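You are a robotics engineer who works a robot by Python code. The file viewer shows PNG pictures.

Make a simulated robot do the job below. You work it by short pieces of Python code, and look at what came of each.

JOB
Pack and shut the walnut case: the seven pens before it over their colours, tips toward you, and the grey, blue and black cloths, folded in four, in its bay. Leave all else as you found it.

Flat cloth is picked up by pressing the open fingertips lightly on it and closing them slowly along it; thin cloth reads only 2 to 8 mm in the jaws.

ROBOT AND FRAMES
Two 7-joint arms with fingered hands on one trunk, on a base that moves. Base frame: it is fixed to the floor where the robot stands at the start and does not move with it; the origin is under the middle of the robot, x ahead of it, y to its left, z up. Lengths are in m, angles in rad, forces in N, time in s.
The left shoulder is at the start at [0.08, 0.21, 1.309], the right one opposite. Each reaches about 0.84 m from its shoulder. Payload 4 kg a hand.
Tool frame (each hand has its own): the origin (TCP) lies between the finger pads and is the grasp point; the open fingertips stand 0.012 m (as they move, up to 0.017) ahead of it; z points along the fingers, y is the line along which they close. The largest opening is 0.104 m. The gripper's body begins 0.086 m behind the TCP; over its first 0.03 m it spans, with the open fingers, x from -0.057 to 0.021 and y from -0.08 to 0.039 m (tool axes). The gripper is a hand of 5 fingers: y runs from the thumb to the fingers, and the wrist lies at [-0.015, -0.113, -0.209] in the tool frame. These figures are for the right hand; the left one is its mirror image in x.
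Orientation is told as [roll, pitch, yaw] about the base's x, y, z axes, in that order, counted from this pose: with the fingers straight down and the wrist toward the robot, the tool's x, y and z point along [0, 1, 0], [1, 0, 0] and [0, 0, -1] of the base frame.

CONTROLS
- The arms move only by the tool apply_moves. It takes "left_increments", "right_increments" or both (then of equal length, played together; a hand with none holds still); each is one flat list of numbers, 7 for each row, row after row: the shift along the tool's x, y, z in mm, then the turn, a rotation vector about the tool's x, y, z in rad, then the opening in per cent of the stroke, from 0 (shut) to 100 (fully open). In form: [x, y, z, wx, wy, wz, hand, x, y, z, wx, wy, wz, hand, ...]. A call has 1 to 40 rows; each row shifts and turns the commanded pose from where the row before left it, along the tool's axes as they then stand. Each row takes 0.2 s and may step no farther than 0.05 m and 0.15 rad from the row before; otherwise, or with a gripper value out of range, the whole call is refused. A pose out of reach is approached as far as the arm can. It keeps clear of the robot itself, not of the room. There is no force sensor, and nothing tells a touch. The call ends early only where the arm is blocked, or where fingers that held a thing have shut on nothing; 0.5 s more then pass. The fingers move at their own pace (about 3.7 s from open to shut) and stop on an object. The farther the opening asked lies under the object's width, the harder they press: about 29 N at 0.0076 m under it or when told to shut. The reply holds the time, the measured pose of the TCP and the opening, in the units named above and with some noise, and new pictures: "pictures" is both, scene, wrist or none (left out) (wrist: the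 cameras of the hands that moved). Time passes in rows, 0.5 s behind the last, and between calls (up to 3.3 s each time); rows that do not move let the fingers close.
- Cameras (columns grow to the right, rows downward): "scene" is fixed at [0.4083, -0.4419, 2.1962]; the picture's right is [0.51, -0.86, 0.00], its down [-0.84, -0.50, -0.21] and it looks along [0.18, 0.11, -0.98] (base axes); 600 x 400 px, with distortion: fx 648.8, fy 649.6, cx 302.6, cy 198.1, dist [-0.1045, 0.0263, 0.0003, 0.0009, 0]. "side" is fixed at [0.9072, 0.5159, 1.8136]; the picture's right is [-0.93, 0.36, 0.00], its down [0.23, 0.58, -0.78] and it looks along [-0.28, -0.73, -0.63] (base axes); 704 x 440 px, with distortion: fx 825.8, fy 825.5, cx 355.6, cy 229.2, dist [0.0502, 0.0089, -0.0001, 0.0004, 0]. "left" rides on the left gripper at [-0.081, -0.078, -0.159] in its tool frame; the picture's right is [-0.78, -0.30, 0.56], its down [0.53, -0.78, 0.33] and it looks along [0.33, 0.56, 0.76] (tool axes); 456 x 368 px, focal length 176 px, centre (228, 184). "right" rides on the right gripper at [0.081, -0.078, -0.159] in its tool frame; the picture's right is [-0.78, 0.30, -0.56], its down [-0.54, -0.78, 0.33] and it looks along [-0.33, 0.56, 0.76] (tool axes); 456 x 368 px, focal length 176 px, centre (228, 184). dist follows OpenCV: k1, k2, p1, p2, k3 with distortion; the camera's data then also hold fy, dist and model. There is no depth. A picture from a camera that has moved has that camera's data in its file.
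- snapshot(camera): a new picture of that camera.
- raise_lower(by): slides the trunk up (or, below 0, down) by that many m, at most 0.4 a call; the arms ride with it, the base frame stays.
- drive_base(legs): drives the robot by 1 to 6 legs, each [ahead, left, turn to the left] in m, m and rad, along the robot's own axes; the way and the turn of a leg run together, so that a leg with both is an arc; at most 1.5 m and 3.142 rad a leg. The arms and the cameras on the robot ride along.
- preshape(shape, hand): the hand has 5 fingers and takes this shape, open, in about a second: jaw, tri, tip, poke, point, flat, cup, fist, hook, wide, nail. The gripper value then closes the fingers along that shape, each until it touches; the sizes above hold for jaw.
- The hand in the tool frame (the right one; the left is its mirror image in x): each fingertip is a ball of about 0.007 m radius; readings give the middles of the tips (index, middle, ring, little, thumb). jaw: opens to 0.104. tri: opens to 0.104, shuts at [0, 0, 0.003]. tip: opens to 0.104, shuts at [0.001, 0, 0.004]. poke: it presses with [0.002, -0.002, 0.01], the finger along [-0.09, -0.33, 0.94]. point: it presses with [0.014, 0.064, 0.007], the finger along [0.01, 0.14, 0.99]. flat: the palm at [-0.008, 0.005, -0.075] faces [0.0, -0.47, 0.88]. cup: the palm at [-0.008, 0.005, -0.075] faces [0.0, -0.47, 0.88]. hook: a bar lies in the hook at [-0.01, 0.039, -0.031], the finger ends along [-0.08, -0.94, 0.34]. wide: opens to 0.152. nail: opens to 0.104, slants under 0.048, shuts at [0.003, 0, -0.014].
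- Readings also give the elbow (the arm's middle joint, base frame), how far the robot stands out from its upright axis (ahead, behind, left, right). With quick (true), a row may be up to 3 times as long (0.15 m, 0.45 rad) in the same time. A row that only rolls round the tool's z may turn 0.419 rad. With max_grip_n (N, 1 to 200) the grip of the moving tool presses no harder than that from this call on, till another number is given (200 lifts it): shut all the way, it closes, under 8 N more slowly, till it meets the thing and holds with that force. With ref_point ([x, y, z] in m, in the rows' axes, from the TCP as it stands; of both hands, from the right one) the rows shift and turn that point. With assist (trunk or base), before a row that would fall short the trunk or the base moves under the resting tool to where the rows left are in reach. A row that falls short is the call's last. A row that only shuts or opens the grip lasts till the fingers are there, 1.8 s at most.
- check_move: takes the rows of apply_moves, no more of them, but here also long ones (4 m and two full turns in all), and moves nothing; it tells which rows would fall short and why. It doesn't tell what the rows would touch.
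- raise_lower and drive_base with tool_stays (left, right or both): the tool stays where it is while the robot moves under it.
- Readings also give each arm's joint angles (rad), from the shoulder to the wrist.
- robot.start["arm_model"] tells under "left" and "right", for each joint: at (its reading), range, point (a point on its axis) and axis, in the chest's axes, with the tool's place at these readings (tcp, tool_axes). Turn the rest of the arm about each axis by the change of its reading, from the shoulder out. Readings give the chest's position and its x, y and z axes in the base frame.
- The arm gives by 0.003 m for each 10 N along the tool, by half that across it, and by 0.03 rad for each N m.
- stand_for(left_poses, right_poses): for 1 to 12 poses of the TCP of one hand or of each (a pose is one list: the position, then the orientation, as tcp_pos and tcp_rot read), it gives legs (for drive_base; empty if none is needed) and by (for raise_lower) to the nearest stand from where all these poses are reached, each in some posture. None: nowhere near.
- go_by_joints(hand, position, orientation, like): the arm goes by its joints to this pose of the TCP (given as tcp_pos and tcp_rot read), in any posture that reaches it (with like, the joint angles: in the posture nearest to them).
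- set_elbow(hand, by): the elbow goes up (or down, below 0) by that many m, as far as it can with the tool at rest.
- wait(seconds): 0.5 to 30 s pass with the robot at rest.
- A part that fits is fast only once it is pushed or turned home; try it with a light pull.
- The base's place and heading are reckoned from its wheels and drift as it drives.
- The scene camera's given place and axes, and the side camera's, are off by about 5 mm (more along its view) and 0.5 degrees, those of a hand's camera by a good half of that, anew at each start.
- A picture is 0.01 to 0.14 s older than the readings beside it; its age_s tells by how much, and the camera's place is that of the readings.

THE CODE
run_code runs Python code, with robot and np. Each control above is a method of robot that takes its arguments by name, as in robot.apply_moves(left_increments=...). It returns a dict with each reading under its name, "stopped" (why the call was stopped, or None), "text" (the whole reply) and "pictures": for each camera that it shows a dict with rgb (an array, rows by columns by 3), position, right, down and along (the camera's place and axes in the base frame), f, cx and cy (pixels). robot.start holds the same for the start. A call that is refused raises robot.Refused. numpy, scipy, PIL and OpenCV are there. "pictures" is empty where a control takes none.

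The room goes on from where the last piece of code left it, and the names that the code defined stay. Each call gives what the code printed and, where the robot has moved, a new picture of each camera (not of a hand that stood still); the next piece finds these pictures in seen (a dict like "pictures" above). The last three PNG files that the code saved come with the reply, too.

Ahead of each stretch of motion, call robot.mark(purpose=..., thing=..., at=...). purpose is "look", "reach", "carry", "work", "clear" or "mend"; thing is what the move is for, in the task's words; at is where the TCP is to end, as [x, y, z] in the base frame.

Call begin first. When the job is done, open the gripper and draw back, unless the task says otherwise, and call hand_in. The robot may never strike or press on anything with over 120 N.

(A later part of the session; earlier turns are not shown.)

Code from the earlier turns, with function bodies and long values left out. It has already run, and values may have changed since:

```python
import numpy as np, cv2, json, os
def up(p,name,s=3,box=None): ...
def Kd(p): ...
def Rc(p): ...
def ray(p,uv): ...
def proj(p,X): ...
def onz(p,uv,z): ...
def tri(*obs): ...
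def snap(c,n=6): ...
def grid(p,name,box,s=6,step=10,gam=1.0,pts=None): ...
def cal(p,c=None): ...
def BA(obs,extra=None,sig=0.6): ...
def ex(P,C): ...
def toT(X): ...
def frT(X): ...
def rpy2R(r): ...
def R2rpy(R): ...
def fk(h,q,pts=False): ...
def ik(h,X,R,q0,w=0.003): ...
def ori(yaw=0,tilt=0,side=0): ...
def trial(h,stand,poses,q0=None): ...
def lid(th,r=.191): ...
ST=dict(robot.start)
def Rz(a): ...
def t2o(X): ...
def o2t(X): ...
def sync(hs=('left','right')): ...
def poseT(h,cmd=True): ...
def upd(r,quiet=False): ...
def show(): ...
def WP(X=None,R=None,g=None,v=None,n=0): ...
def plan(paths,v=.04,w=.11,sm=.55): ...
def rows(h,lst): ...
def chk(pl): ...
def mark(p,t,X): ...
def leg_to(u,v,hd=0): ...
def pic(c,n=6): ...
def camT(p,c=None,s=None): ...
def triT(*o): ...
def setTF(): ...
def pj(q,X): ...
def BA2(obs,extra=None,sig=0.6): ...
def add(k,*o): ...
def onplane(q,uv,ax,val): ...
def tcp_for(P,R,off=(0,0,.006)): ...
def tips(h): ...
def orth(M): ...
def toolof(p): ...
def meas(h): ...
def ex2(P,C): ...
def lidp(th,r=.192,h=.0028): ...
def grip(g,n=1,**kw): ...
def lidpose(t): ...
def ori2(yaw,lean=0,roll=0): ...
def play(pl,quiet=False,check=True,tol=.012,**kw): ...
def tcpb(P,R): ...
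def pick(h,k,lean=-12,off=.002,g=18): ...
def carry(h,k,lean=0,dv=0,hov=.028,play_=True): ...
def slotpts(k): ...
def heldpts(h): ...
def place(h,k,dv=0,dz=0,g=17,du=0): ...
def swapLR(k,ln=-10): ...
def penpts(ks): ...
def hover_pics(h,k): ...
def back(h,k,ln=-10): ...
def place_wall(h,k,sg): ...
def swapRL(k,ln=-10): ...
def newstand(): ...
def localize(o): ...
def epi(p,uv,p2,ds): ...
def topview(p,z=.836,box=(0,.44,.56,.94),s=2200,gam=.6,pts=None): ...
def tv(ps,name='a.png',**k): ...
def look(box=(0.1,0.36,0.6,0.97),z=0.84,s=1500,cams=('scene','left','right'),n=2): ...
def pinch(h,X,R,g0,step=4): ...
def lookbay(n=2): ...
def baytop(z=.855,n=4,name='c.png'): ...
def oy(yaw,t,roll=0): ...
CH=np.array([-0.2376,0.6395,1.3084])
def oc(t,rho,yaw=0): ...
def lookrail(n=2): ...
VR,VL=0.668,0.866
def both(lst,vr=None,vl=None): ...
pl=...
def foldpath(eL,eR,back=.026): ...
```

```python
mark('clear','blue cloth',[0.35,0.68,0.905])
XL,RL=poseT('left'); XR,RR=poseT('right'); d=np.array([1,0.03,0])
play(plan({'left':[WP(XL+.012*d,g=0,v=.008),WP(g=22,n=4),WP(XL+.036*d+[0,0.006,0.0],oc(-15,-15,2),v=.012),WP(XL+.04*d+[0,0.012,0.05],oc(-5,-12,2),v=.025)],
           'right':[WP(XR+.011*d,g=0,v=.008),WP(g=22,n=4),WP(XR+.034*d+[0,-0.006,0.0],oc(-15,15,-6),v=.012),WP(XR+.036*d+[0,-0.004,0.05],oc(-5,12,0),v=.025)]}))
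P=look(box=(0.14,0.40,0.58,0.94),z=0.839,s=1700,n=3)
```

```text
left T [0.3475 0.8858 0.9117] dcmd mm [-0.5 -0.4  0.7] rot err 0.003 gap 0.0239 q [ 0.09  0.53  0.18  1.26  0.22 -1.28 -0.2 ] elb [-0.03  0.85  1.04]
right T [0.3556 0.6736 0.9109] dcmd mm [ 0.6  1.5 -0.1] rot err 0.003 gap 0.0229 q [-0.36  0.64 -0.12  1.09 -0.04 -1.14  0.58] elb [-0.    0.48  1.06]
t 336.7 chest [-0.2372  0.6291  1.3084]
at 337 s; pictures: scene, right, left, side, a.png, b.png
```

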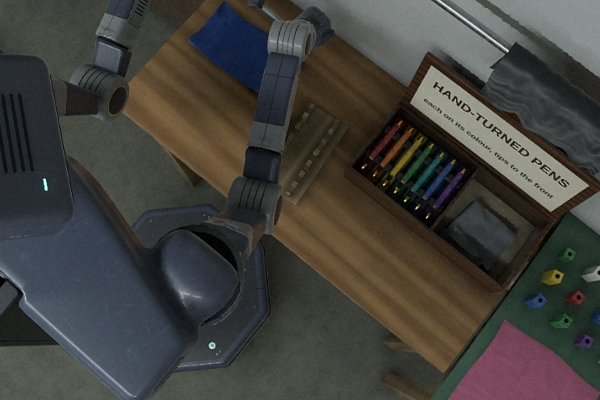

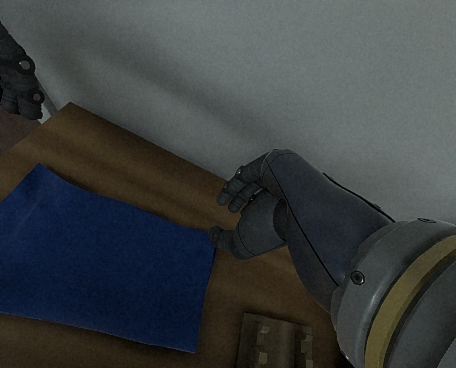

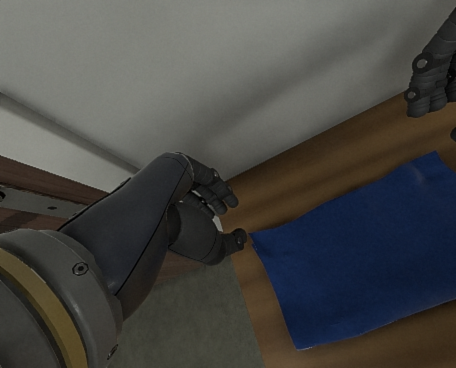

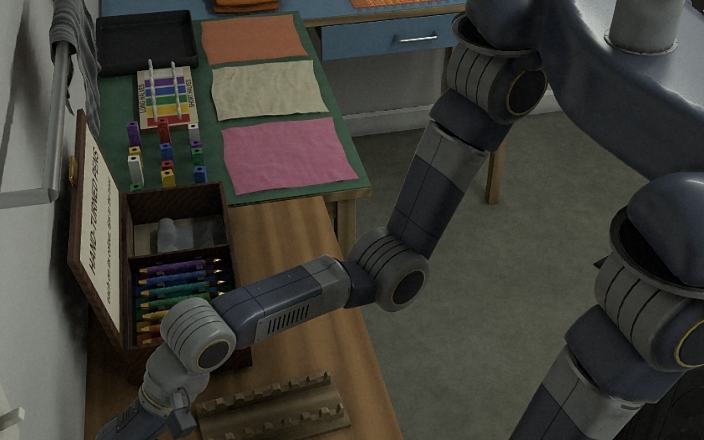

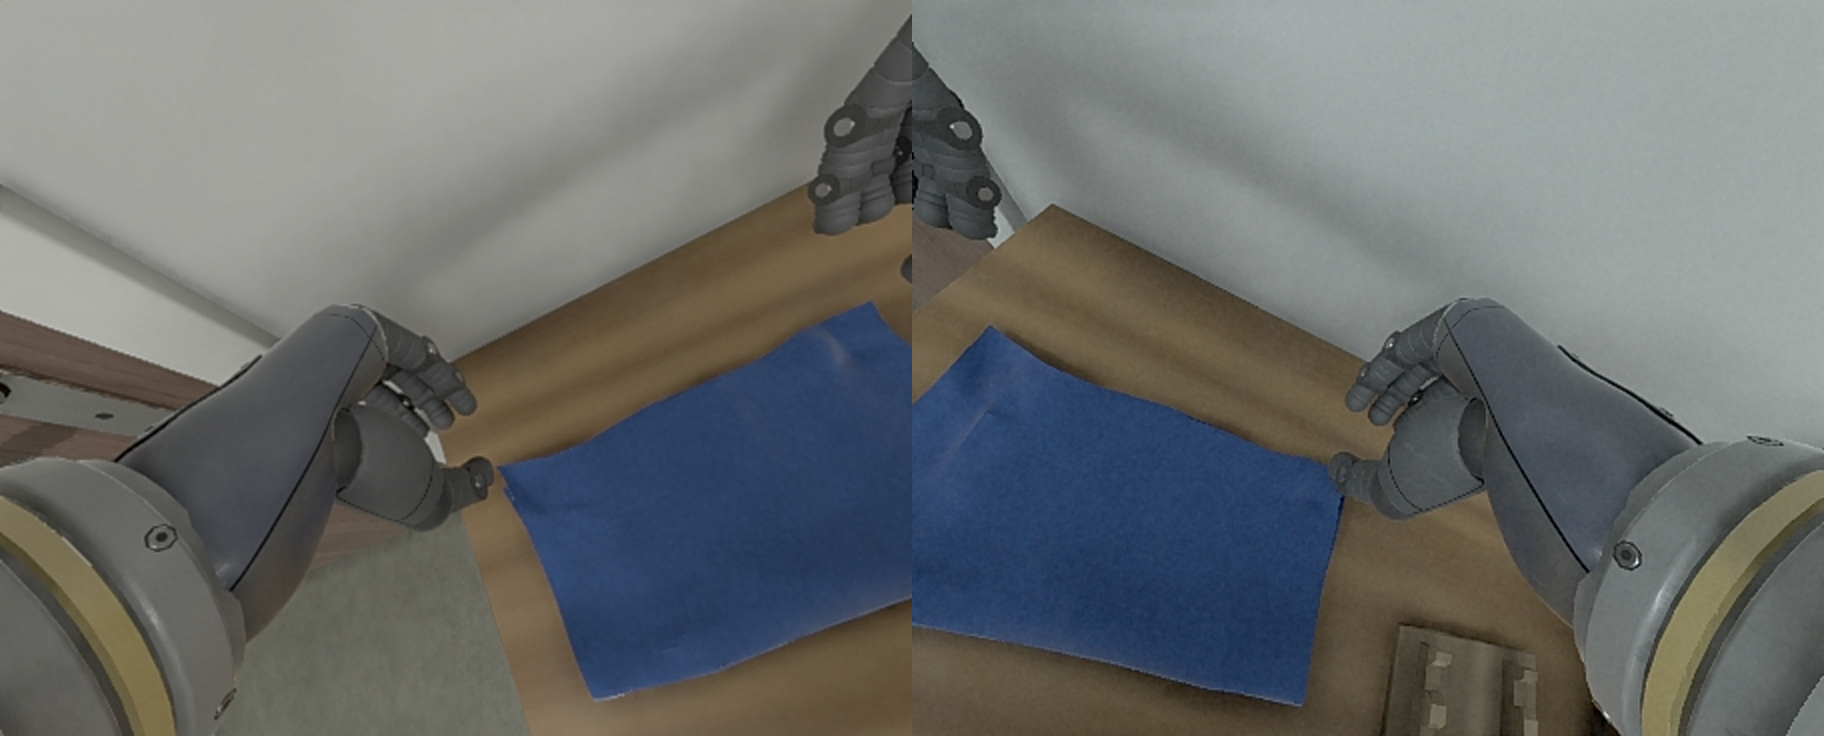

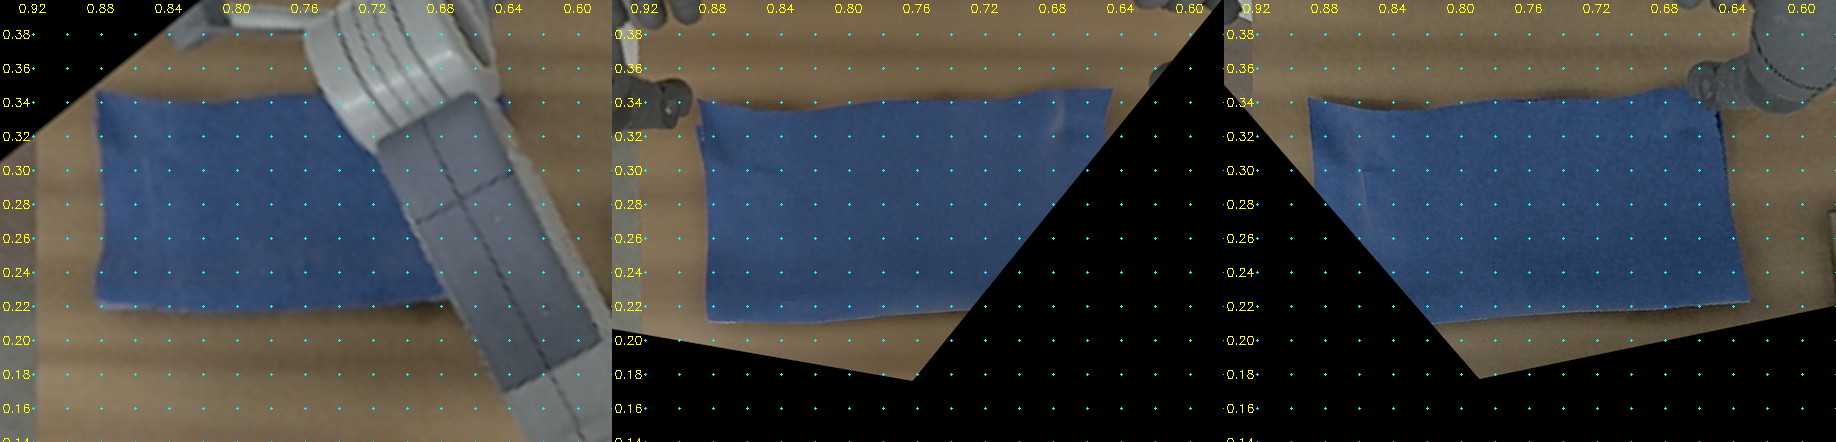

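```python
C=np.array([0.279,0.762,0.8395]); Rp=ori(92.5,0,1)
mark('reach','blue cloth',C)
pl=plan({'left':[WP([0.29,0.97,0.95],ori(-4,-8),g=50),WP([0.24,1.02,0.96],ori(-10,-8)),WP(),WP()],
         'right':[WP([0.325,0.705,0.925],ori(35,-5),g=46),WP(C+[0,-0.003,0.045],ori(88)),WP(C+[0,0,0.018],Rp,v=.02),WP(C,v=.007)]})
play(pl,quiet=True)
print(tips('right').round(4), poseT('right',False)[0].round(4), ST['right_finger_gap'])
mark('work','blue cloth',C)
pinch('right',C,Rp,46)
print(tips('right').round(4))
P=look(box=(0.14,0.40,0.58,0.94),z=0.839,s=1700,n=3)
```

```text
[[0.2731 0.7952 0.8395]
 [0.2904 0.7965 0.8395]
 [0.3061 0.7963 0.8439]
 [0.3208 0.7997 0.8561]
 [0.2813 0.7317 0.8402]] [0.2801 0.7645 0.8435] 0.0486
left T [0.24   1.0199 0.9605] dcmd mm [ 0.  -0.1  0.5] rot err 0.003 gap 0.051 q [ 0.41  0.5   0.21  1.52  0.28 -1.66 -0.73] elb [-0.05  0.89  1.04]
right T [0.2809 0.7648 0.8424] dcmd mm [1.9 2.8 2.9] rot err 0.008 gap 0.0062 q [-0.37  0.83 -0.25  0.54  0.85 -1.11 -1.32] elb [0.04 0.49 1.09]
t 346.8 chest [-0.2384  0.6293  1.3084]
[[0.2735 0.7754 0.8392]
 [0.2913 0.7756 0.8394]
 [0.3073 0.7725 0.8427]
 [0.3238 0.7756 0.8548]
 [0.2789 0.7615 0.8425]]
at 348 s; pictures: scene, right, left, side, a.png, b.png
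```

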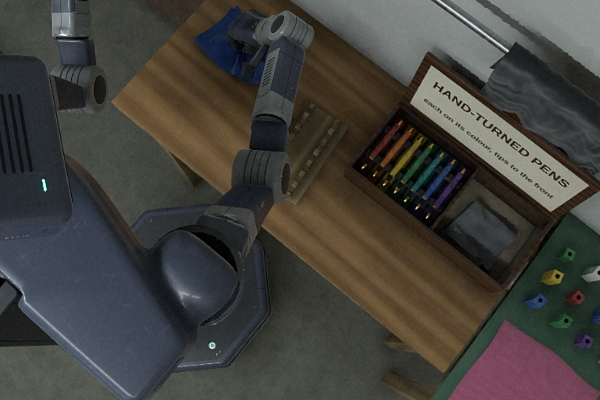

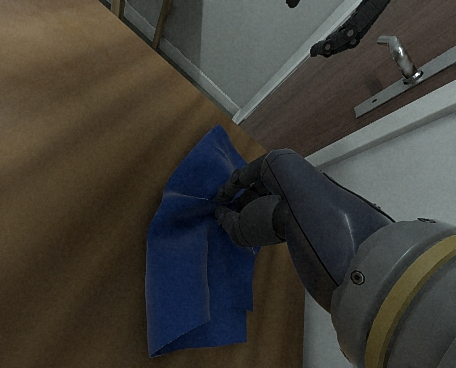

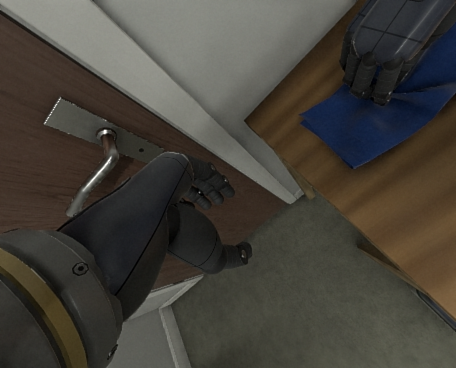

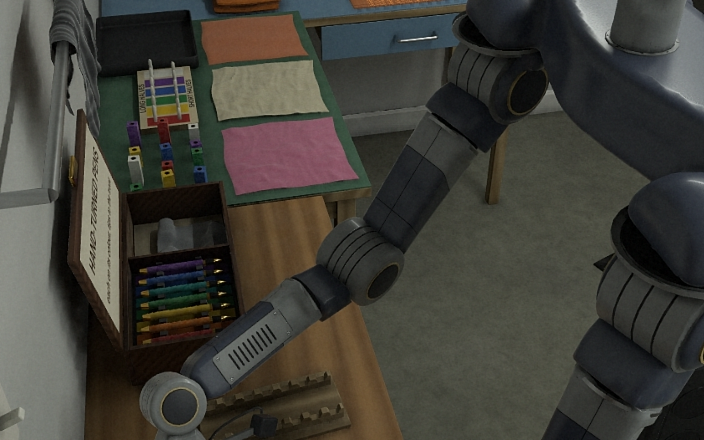

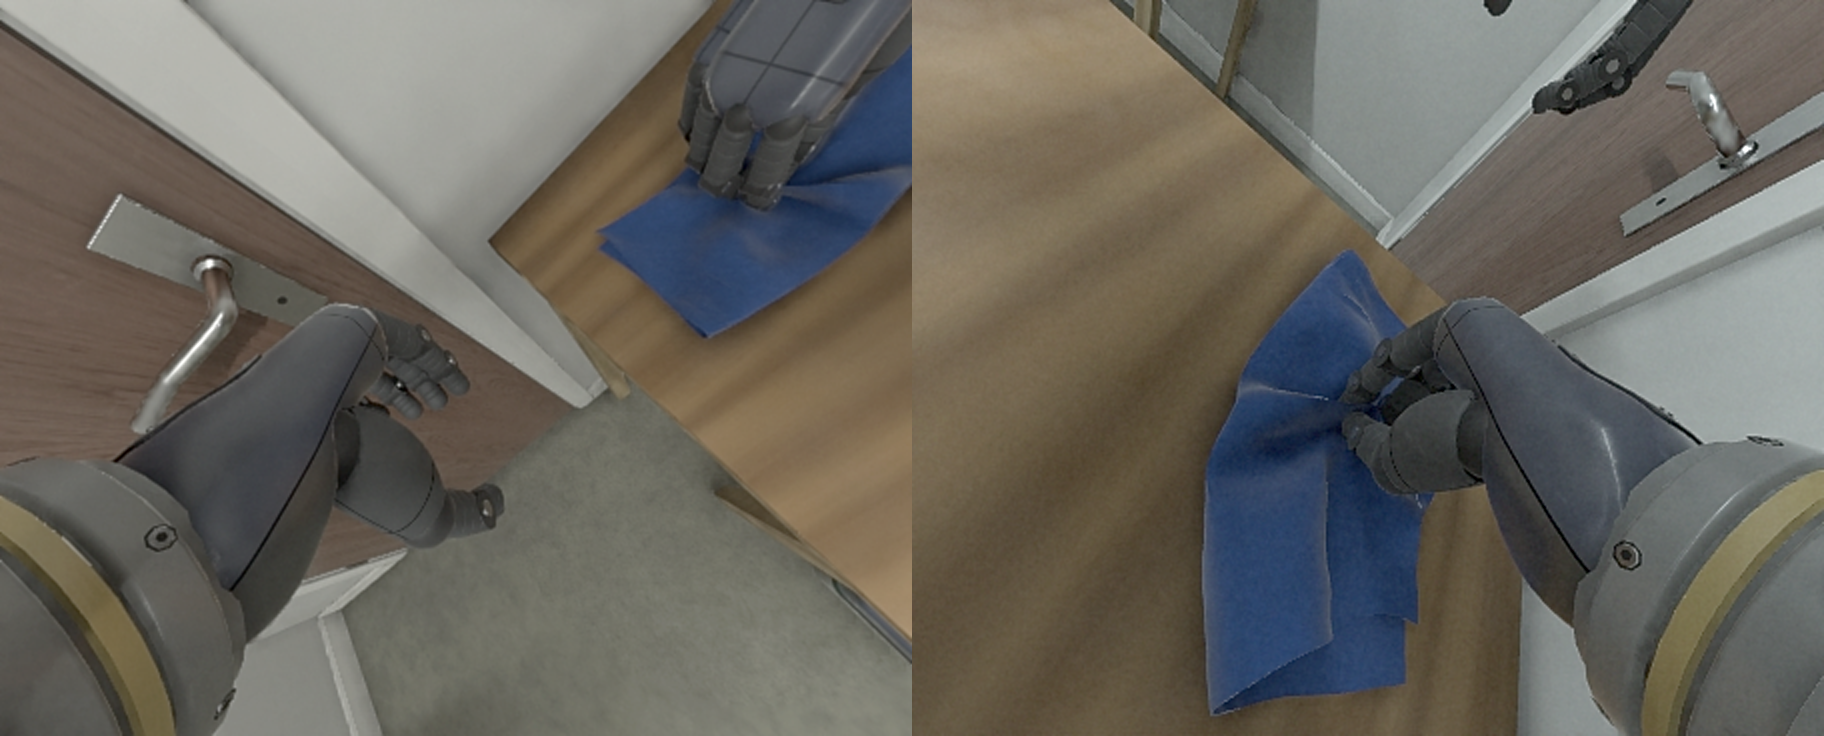

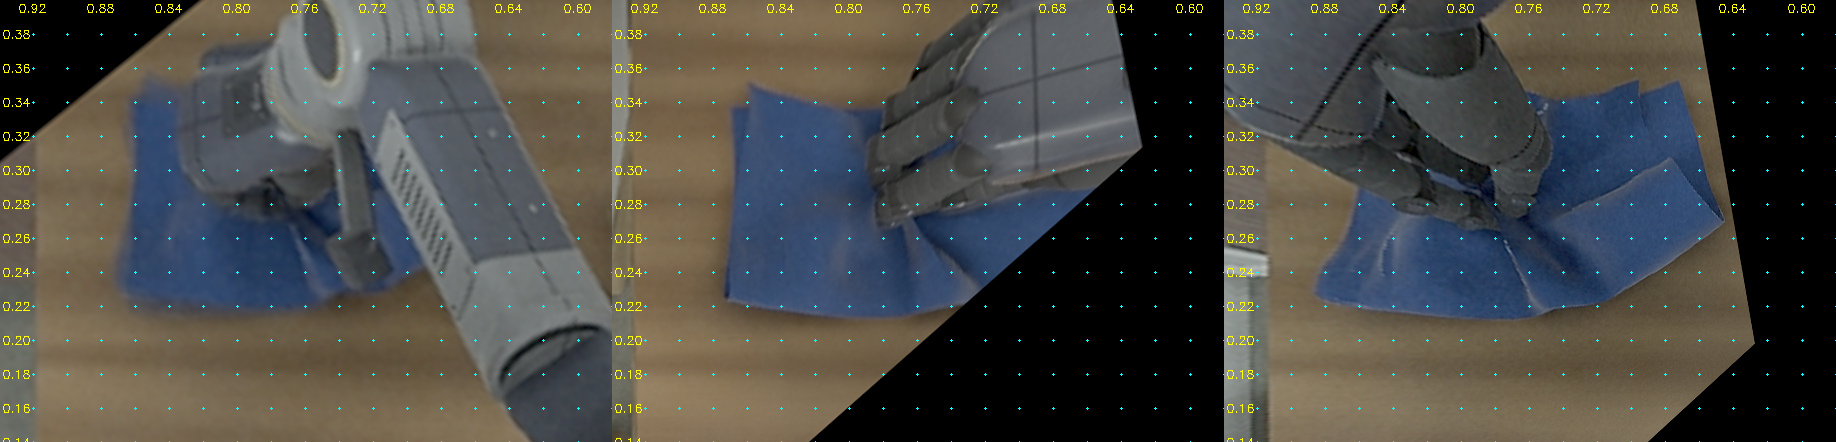

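```python
mark('work','blue cloth',[0.25,0.76,0.99])
play(plan({'right':[WP(C+[0,0,.012],g=0,v=.006),WP(C+[-0.005,0,.07],v=.014),WP([0.26,0.76,0.99],v=.018)]}))
P=look(box=(0.14,0.40,0.58,0.94),z=0.88,s=1700,n=2)
```

```text
left T [0.2399 1.0201 0.9605] dcmd mm [-0.1  0.1  0.5] rot err 0.003 gap 0.051 q [ 0.41  0.5   0.21  1.53  0.28 -1.66 -0.73] elb [-0.05  0.89  1.04]
right T [0.2603 0.7616 0.9902] dcmd mm [0.3 1.6 0.2] rot err 0.003 gap 0.0018 q [-0.32  0.83 -0.28  1.05  0.77 -1.49 -0.97] elb [0.04 0.48 1.09]
t 351.0 chest [-0.2377  0.6296  1.3084]
at 352 s; pictures: scene, right, side, a.png, b.png
```

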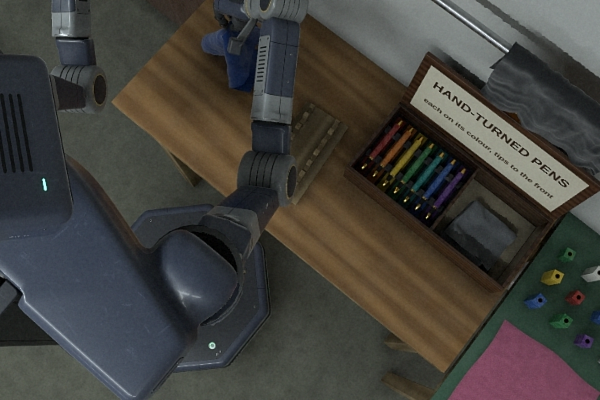

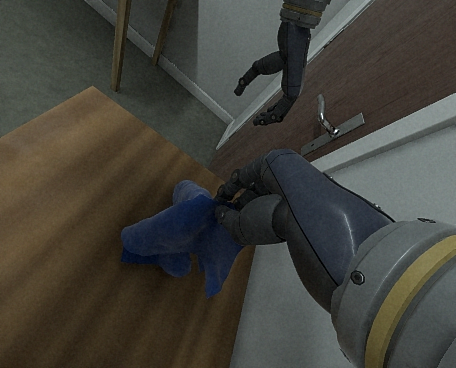

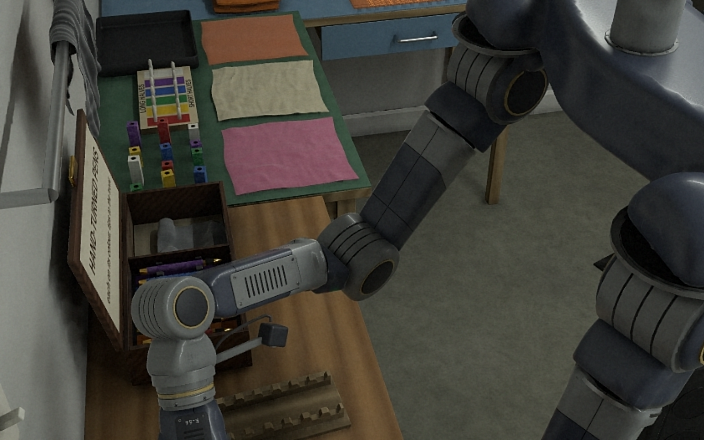

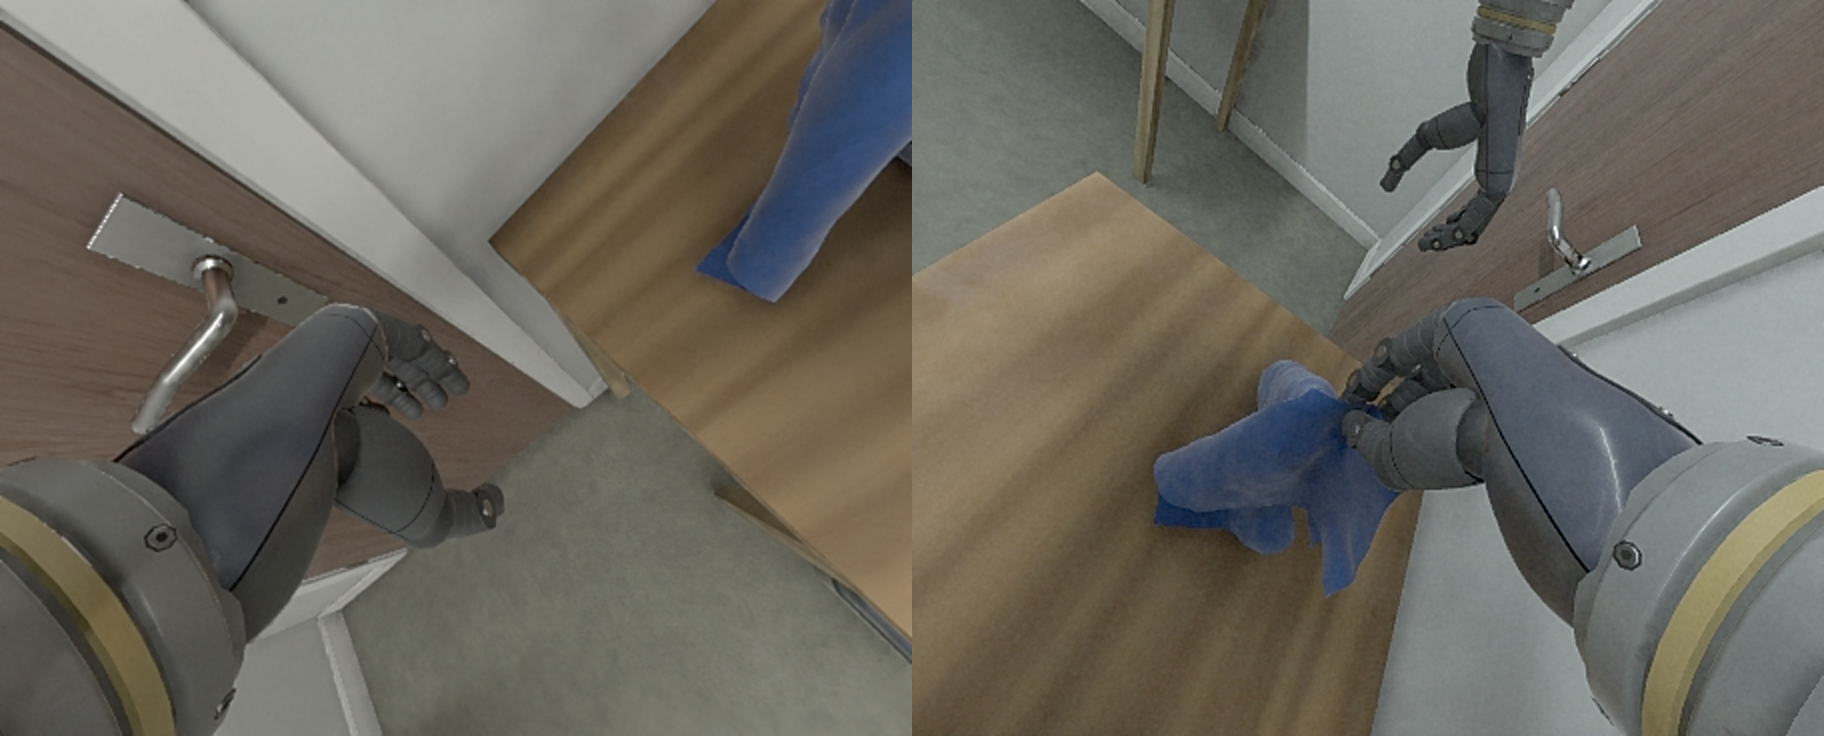

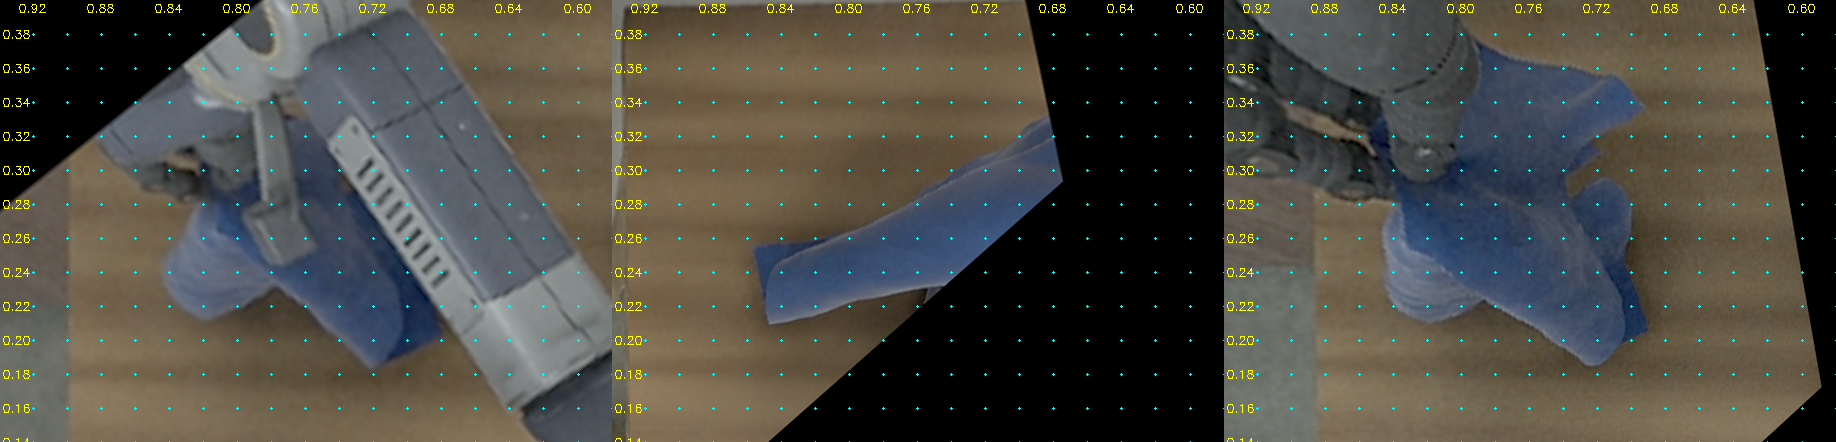

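```python
P={c:pic(c,8) for c in ('scene','left','right')}
grid(camT(P['right']),'a.png',(105,160,285,315),s=7,gam=.45)
grid(camT(P['left']),'b.png',(330,0,456,165),s=7,gam=.45)
grid(camT(P['scene']),'c.png',(185,0,305,110),s=9,gam=.45)
for c in P: print(c,np.round(camT(P[c])['position'],3))
print(tips('right').round(3),ST['right_finger_gap'])
```

```text
scene [-0.124  0.279  2.191]
left [0.174 0.955 1.128]
right [0.185 0.678 1.149]
[[0.25  0.773 0.986]
 [0.273 0.767 0.988]
 [0.287 0.767 0.991]
 [0.303 0.769 1.003]
 [0.257 0.763 0.99 ]] 0.0018
at 352 s; pictures: a.png, b.png, c.png
```

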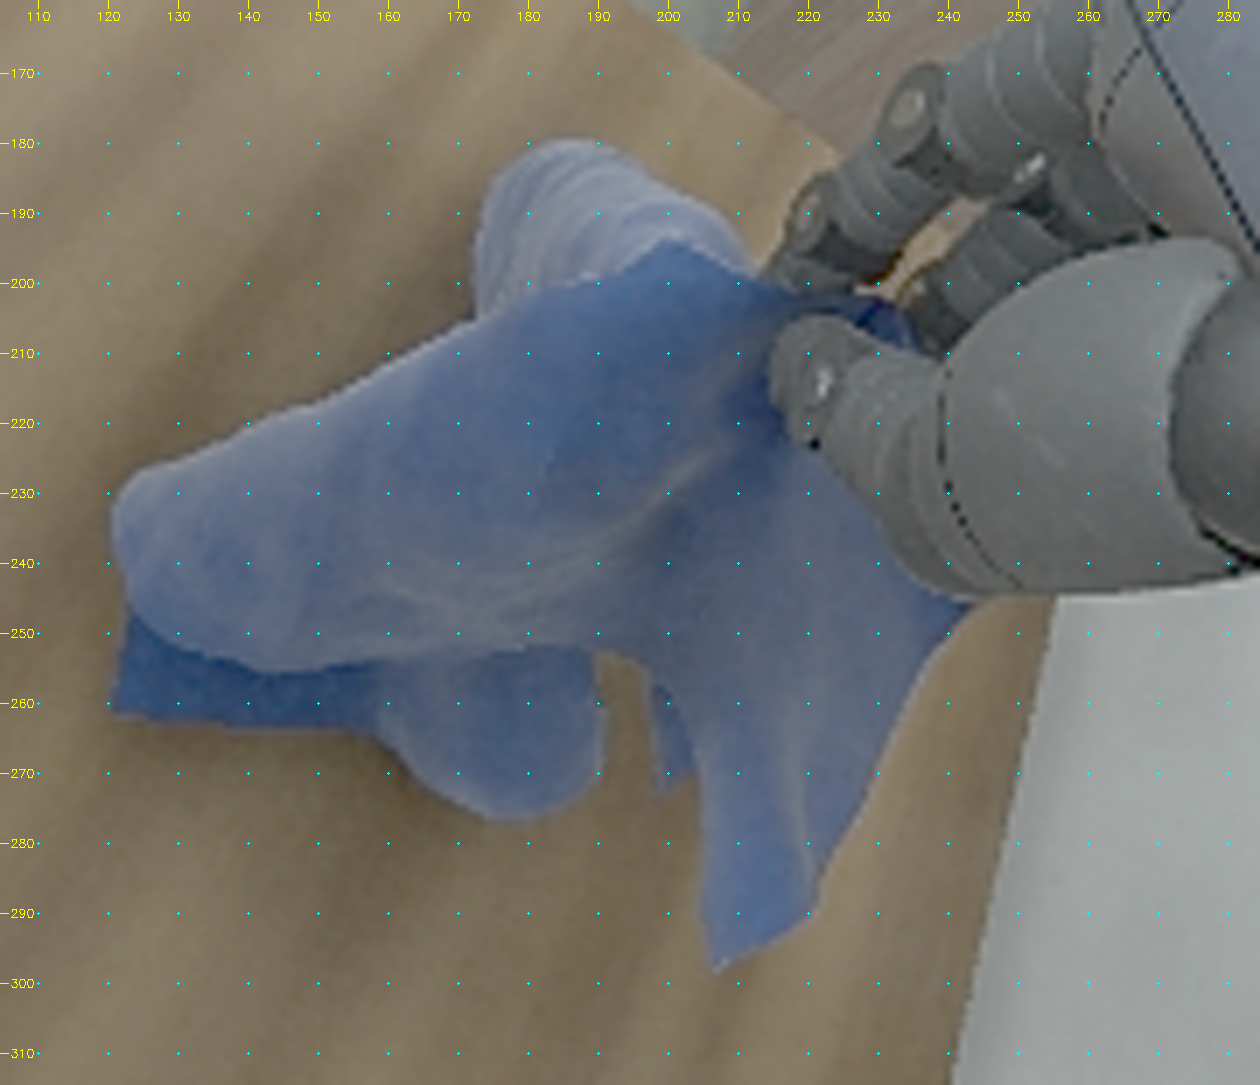

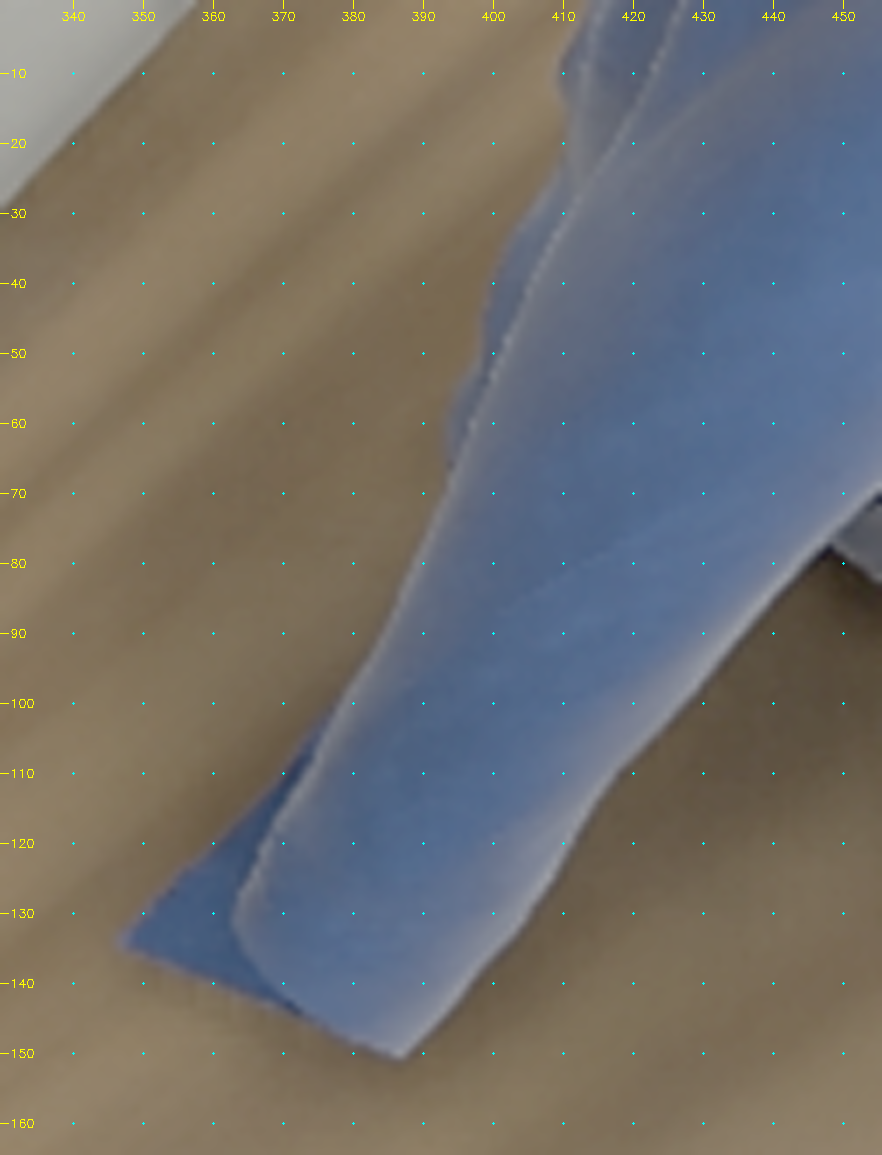

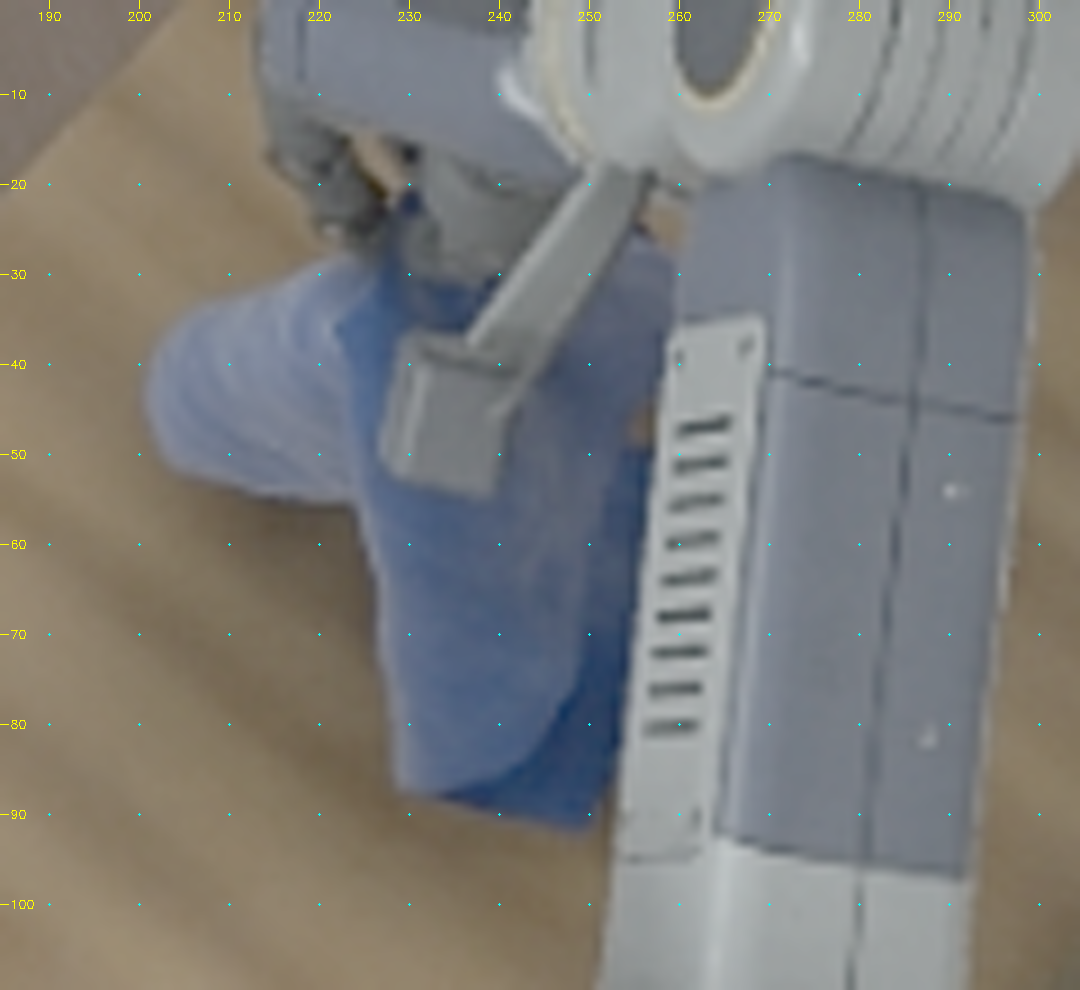

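```python
L,Rr,S=P['left'],P['right'],P['scene']
print('E2R',triT((Rr,(120.5,261.5)),(S,(250,92))), onz(camT(Rr),(120.5,261.5),.837))
print('E2L',onz(camT(L),(346.5,134),.837), 'fold end', onz(camT(L),(387,151),.84))
print('mid lobe',onz(camT(Rr),(178,277),.837),onz(camT(Rr),(159,264),.837))
print('E1R'); epi(Rr,(207,298),[L,S],[.24,.26,.28,.30])
print('E1L'); epi(Rr,(198,273),[L,S],[.26,.28,.30,.32])
print('right lobe',triT((Rr,(121,235)),(S,(229,87))))
print('left lobe',triT((Rr,(186,180)),(S,(201,42))))
```

```text
E2R (array([0.2104, 0.6909, 0.8443]), [array([0.6, 1.4]), array([-0.9,  0.3])]) [0.2092 0.6924 0.837 ]
E2L [0.2687 0.8397 0.837 ] fold end [0.2145 0.8303 0.84  ]
mid lobe [0.2983 0.7053 0.837 ] [0.2602 0.7103 0.837 ]
E1R
[0.303 0.69  0.941] [[466.6, -62.7], [274.9, 43.5]]
[0.313 0.691 0.924] [[443.2, -37.8], [277.8, 43.4]]
[0.323 0.692 0.906] [[424.5, -17.8], [280.7, 43.4]]
[0.333 0.693 0.889] [[409.1, -1.5], [283.4, 43.4]]
E1L
[0.293 0.712 0.915] [[440.0, -5.9], [264.1, 46.0]]
[0.301 0.715 0.897] [[421.6, 12.9], [266.1, 46.2]]
[0.309 0.717 0.879] [[406.4, 28.3], [268.0, 46.3]]
[0.318 0.72  0.861] [[393.8, 41.2], [269.8, 46.4]]
right lobe (array([0.1859, 0.7194, 0.8785]), [array([-0.3, -2.5]), array([1.5, 0. ])])
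left lobe (array([0.2201, 0.8315, 0.8935]), [array([ 0.6, -0.1]), array([-0. ,  0.5])])
at 352 s; pictures: none, as the robot has not moved
```

```python
mark('mend','blue cloth',[0.11,0.795,0.95])
play(plan({'right':[WP([0.16,0.775,0.985],g=0,v=.018),WP([0.11,0.795,0.945],ori(85,5),v=.015)]}))
P=look(box=(0.02,0.36,0.6,0.94),z=0.839,s=1700,n=2)
```

```text
left T [0.2399 1.0201 0.9605] dcmd mm [-0.1  0.1  0.5] rot err 0.003 gap 0.051 q [ 0.41  0.5   0.21  1.52  0.28 -1.66 -0.73] elb [-0.05  0.89  1.04]
right T [0.1102 0.797  0.9451] dcmd mm [0.2 2.  0.1] rot err 0.002 gap 0.0018 q [-0.47  0.4  -0.41  1.58  0.44 -1.34 -0.56] elb [-0.07  0.46  1.02]
t 354.4 chest [-0.2384  0.6296  1.3084]
at 355 s; pictures: scene, right, side, a.png, b.png
```

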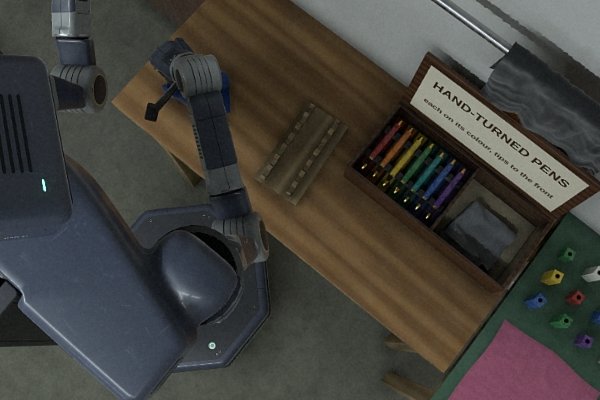

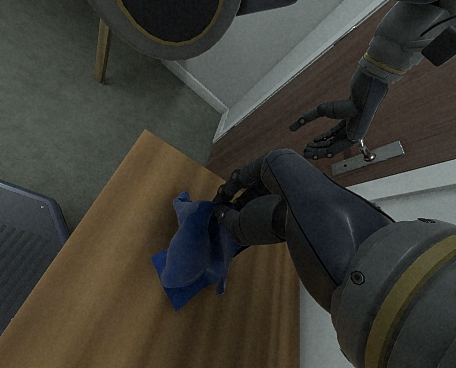

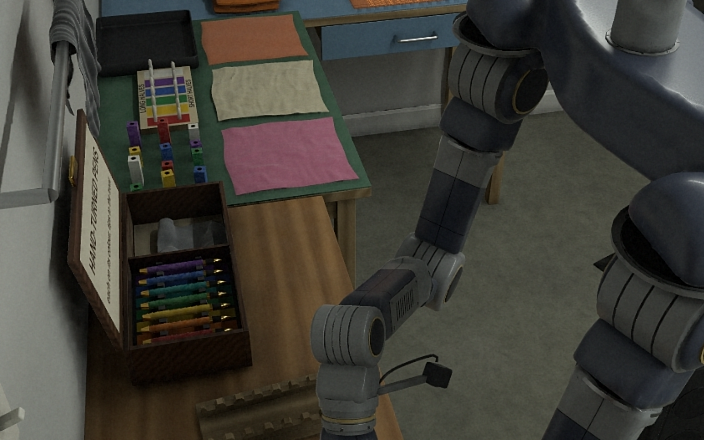

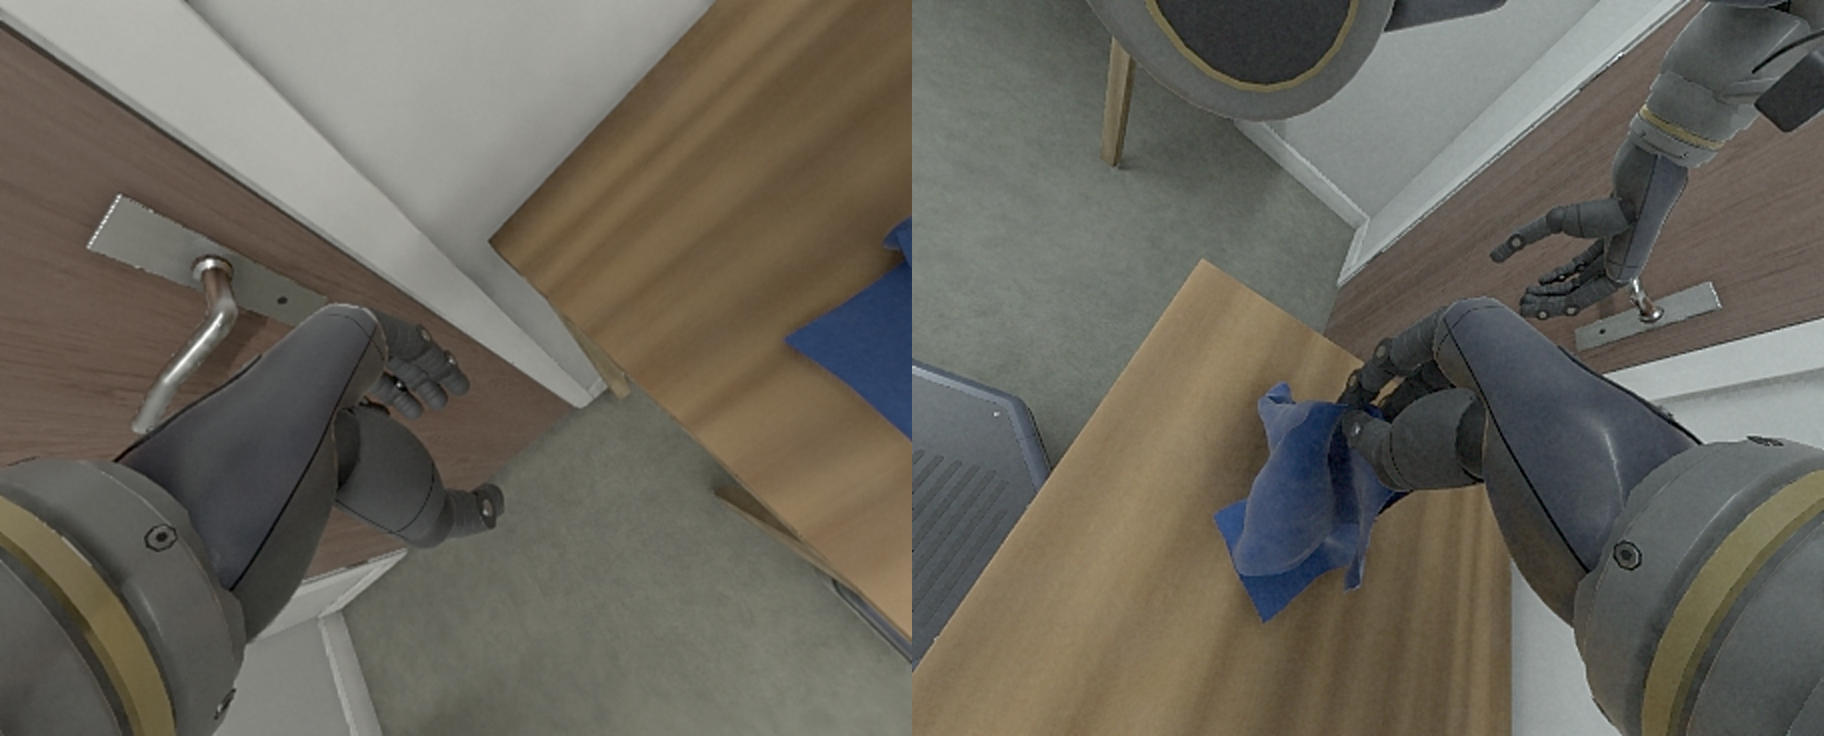

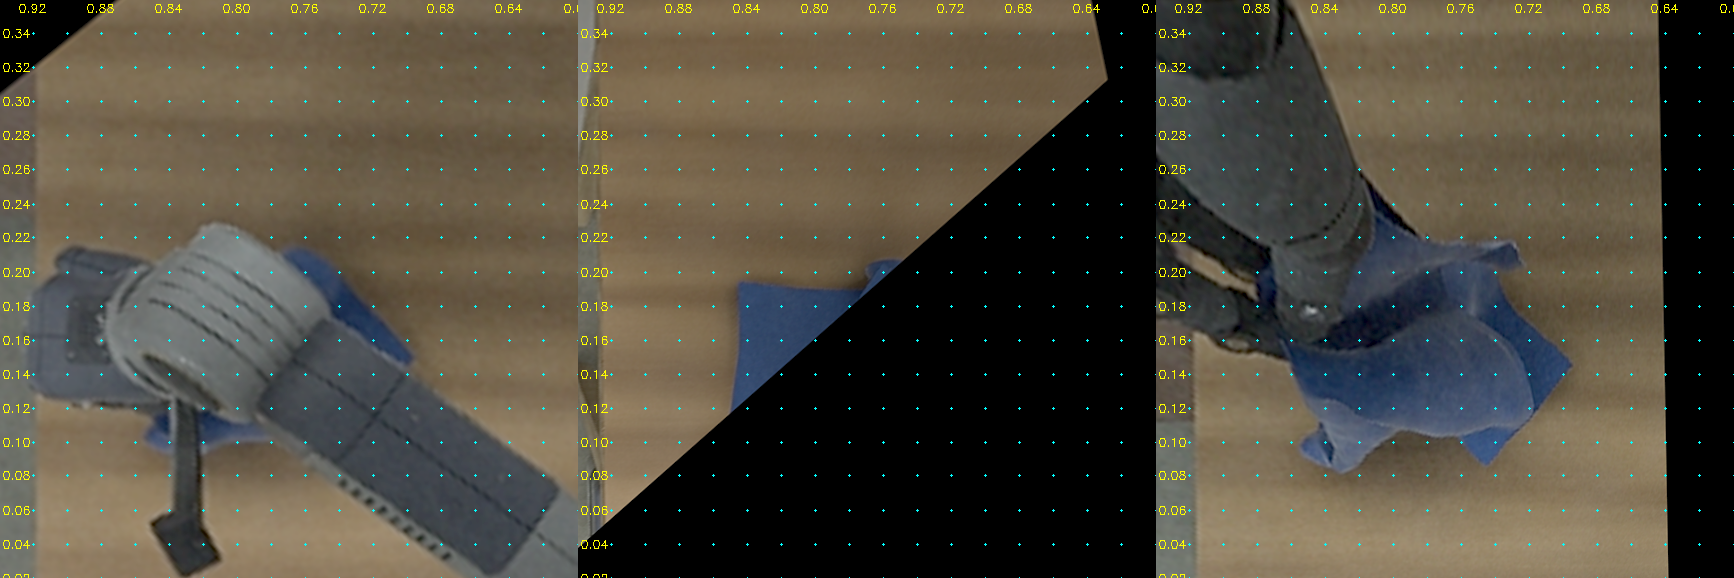

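```python
mark('mend','blue cloth',[0.06,0.805,0.885])
play(plan({'right':[WP([0.058,0.805,0.888],ori(80,0),g=0,v=.012)]}),quiet=True)
play(plan({'right':[WP(g=40,n=6),WP([0.058,0.80,0.94],v=.02),WP([0.11,0.70,0.99],ori(50,0),v=.03)],
           'left':[WP(),WP([0.22,0.99,0.97],ori(-15,0)),WP([0.19,0.92,0.99],ori(-20,0),v=.03)]}))
P=look(box=(0.0,0.30,0.6,0.94),z=0.838,s=1800,n=3)
```

```text
left T [0.1902 0.9191 0.9906] dcmd mm [ 0.2 -0.9  0.6] rot err 0.005 gap 0.051 q [ 0.3   0.23  0.18  1.95  0.43 -1.71 -0.68] elb [-0.12  0.85  1.01]
right T [0.1103 0.7013 0.9903] dcmd mm [0.3 1.3 0.3] rot err 0.005 gap 0.0419 q [-0.42  0.21 -0.33  1.99  0.12 -1.54 -0.05] elb [-0.12  0.43  1.01]
t 361.1 chest [-0.239   0.629   1.3085]
at 361 s; pictures: scene, right, left, side, a.png, b.png
```

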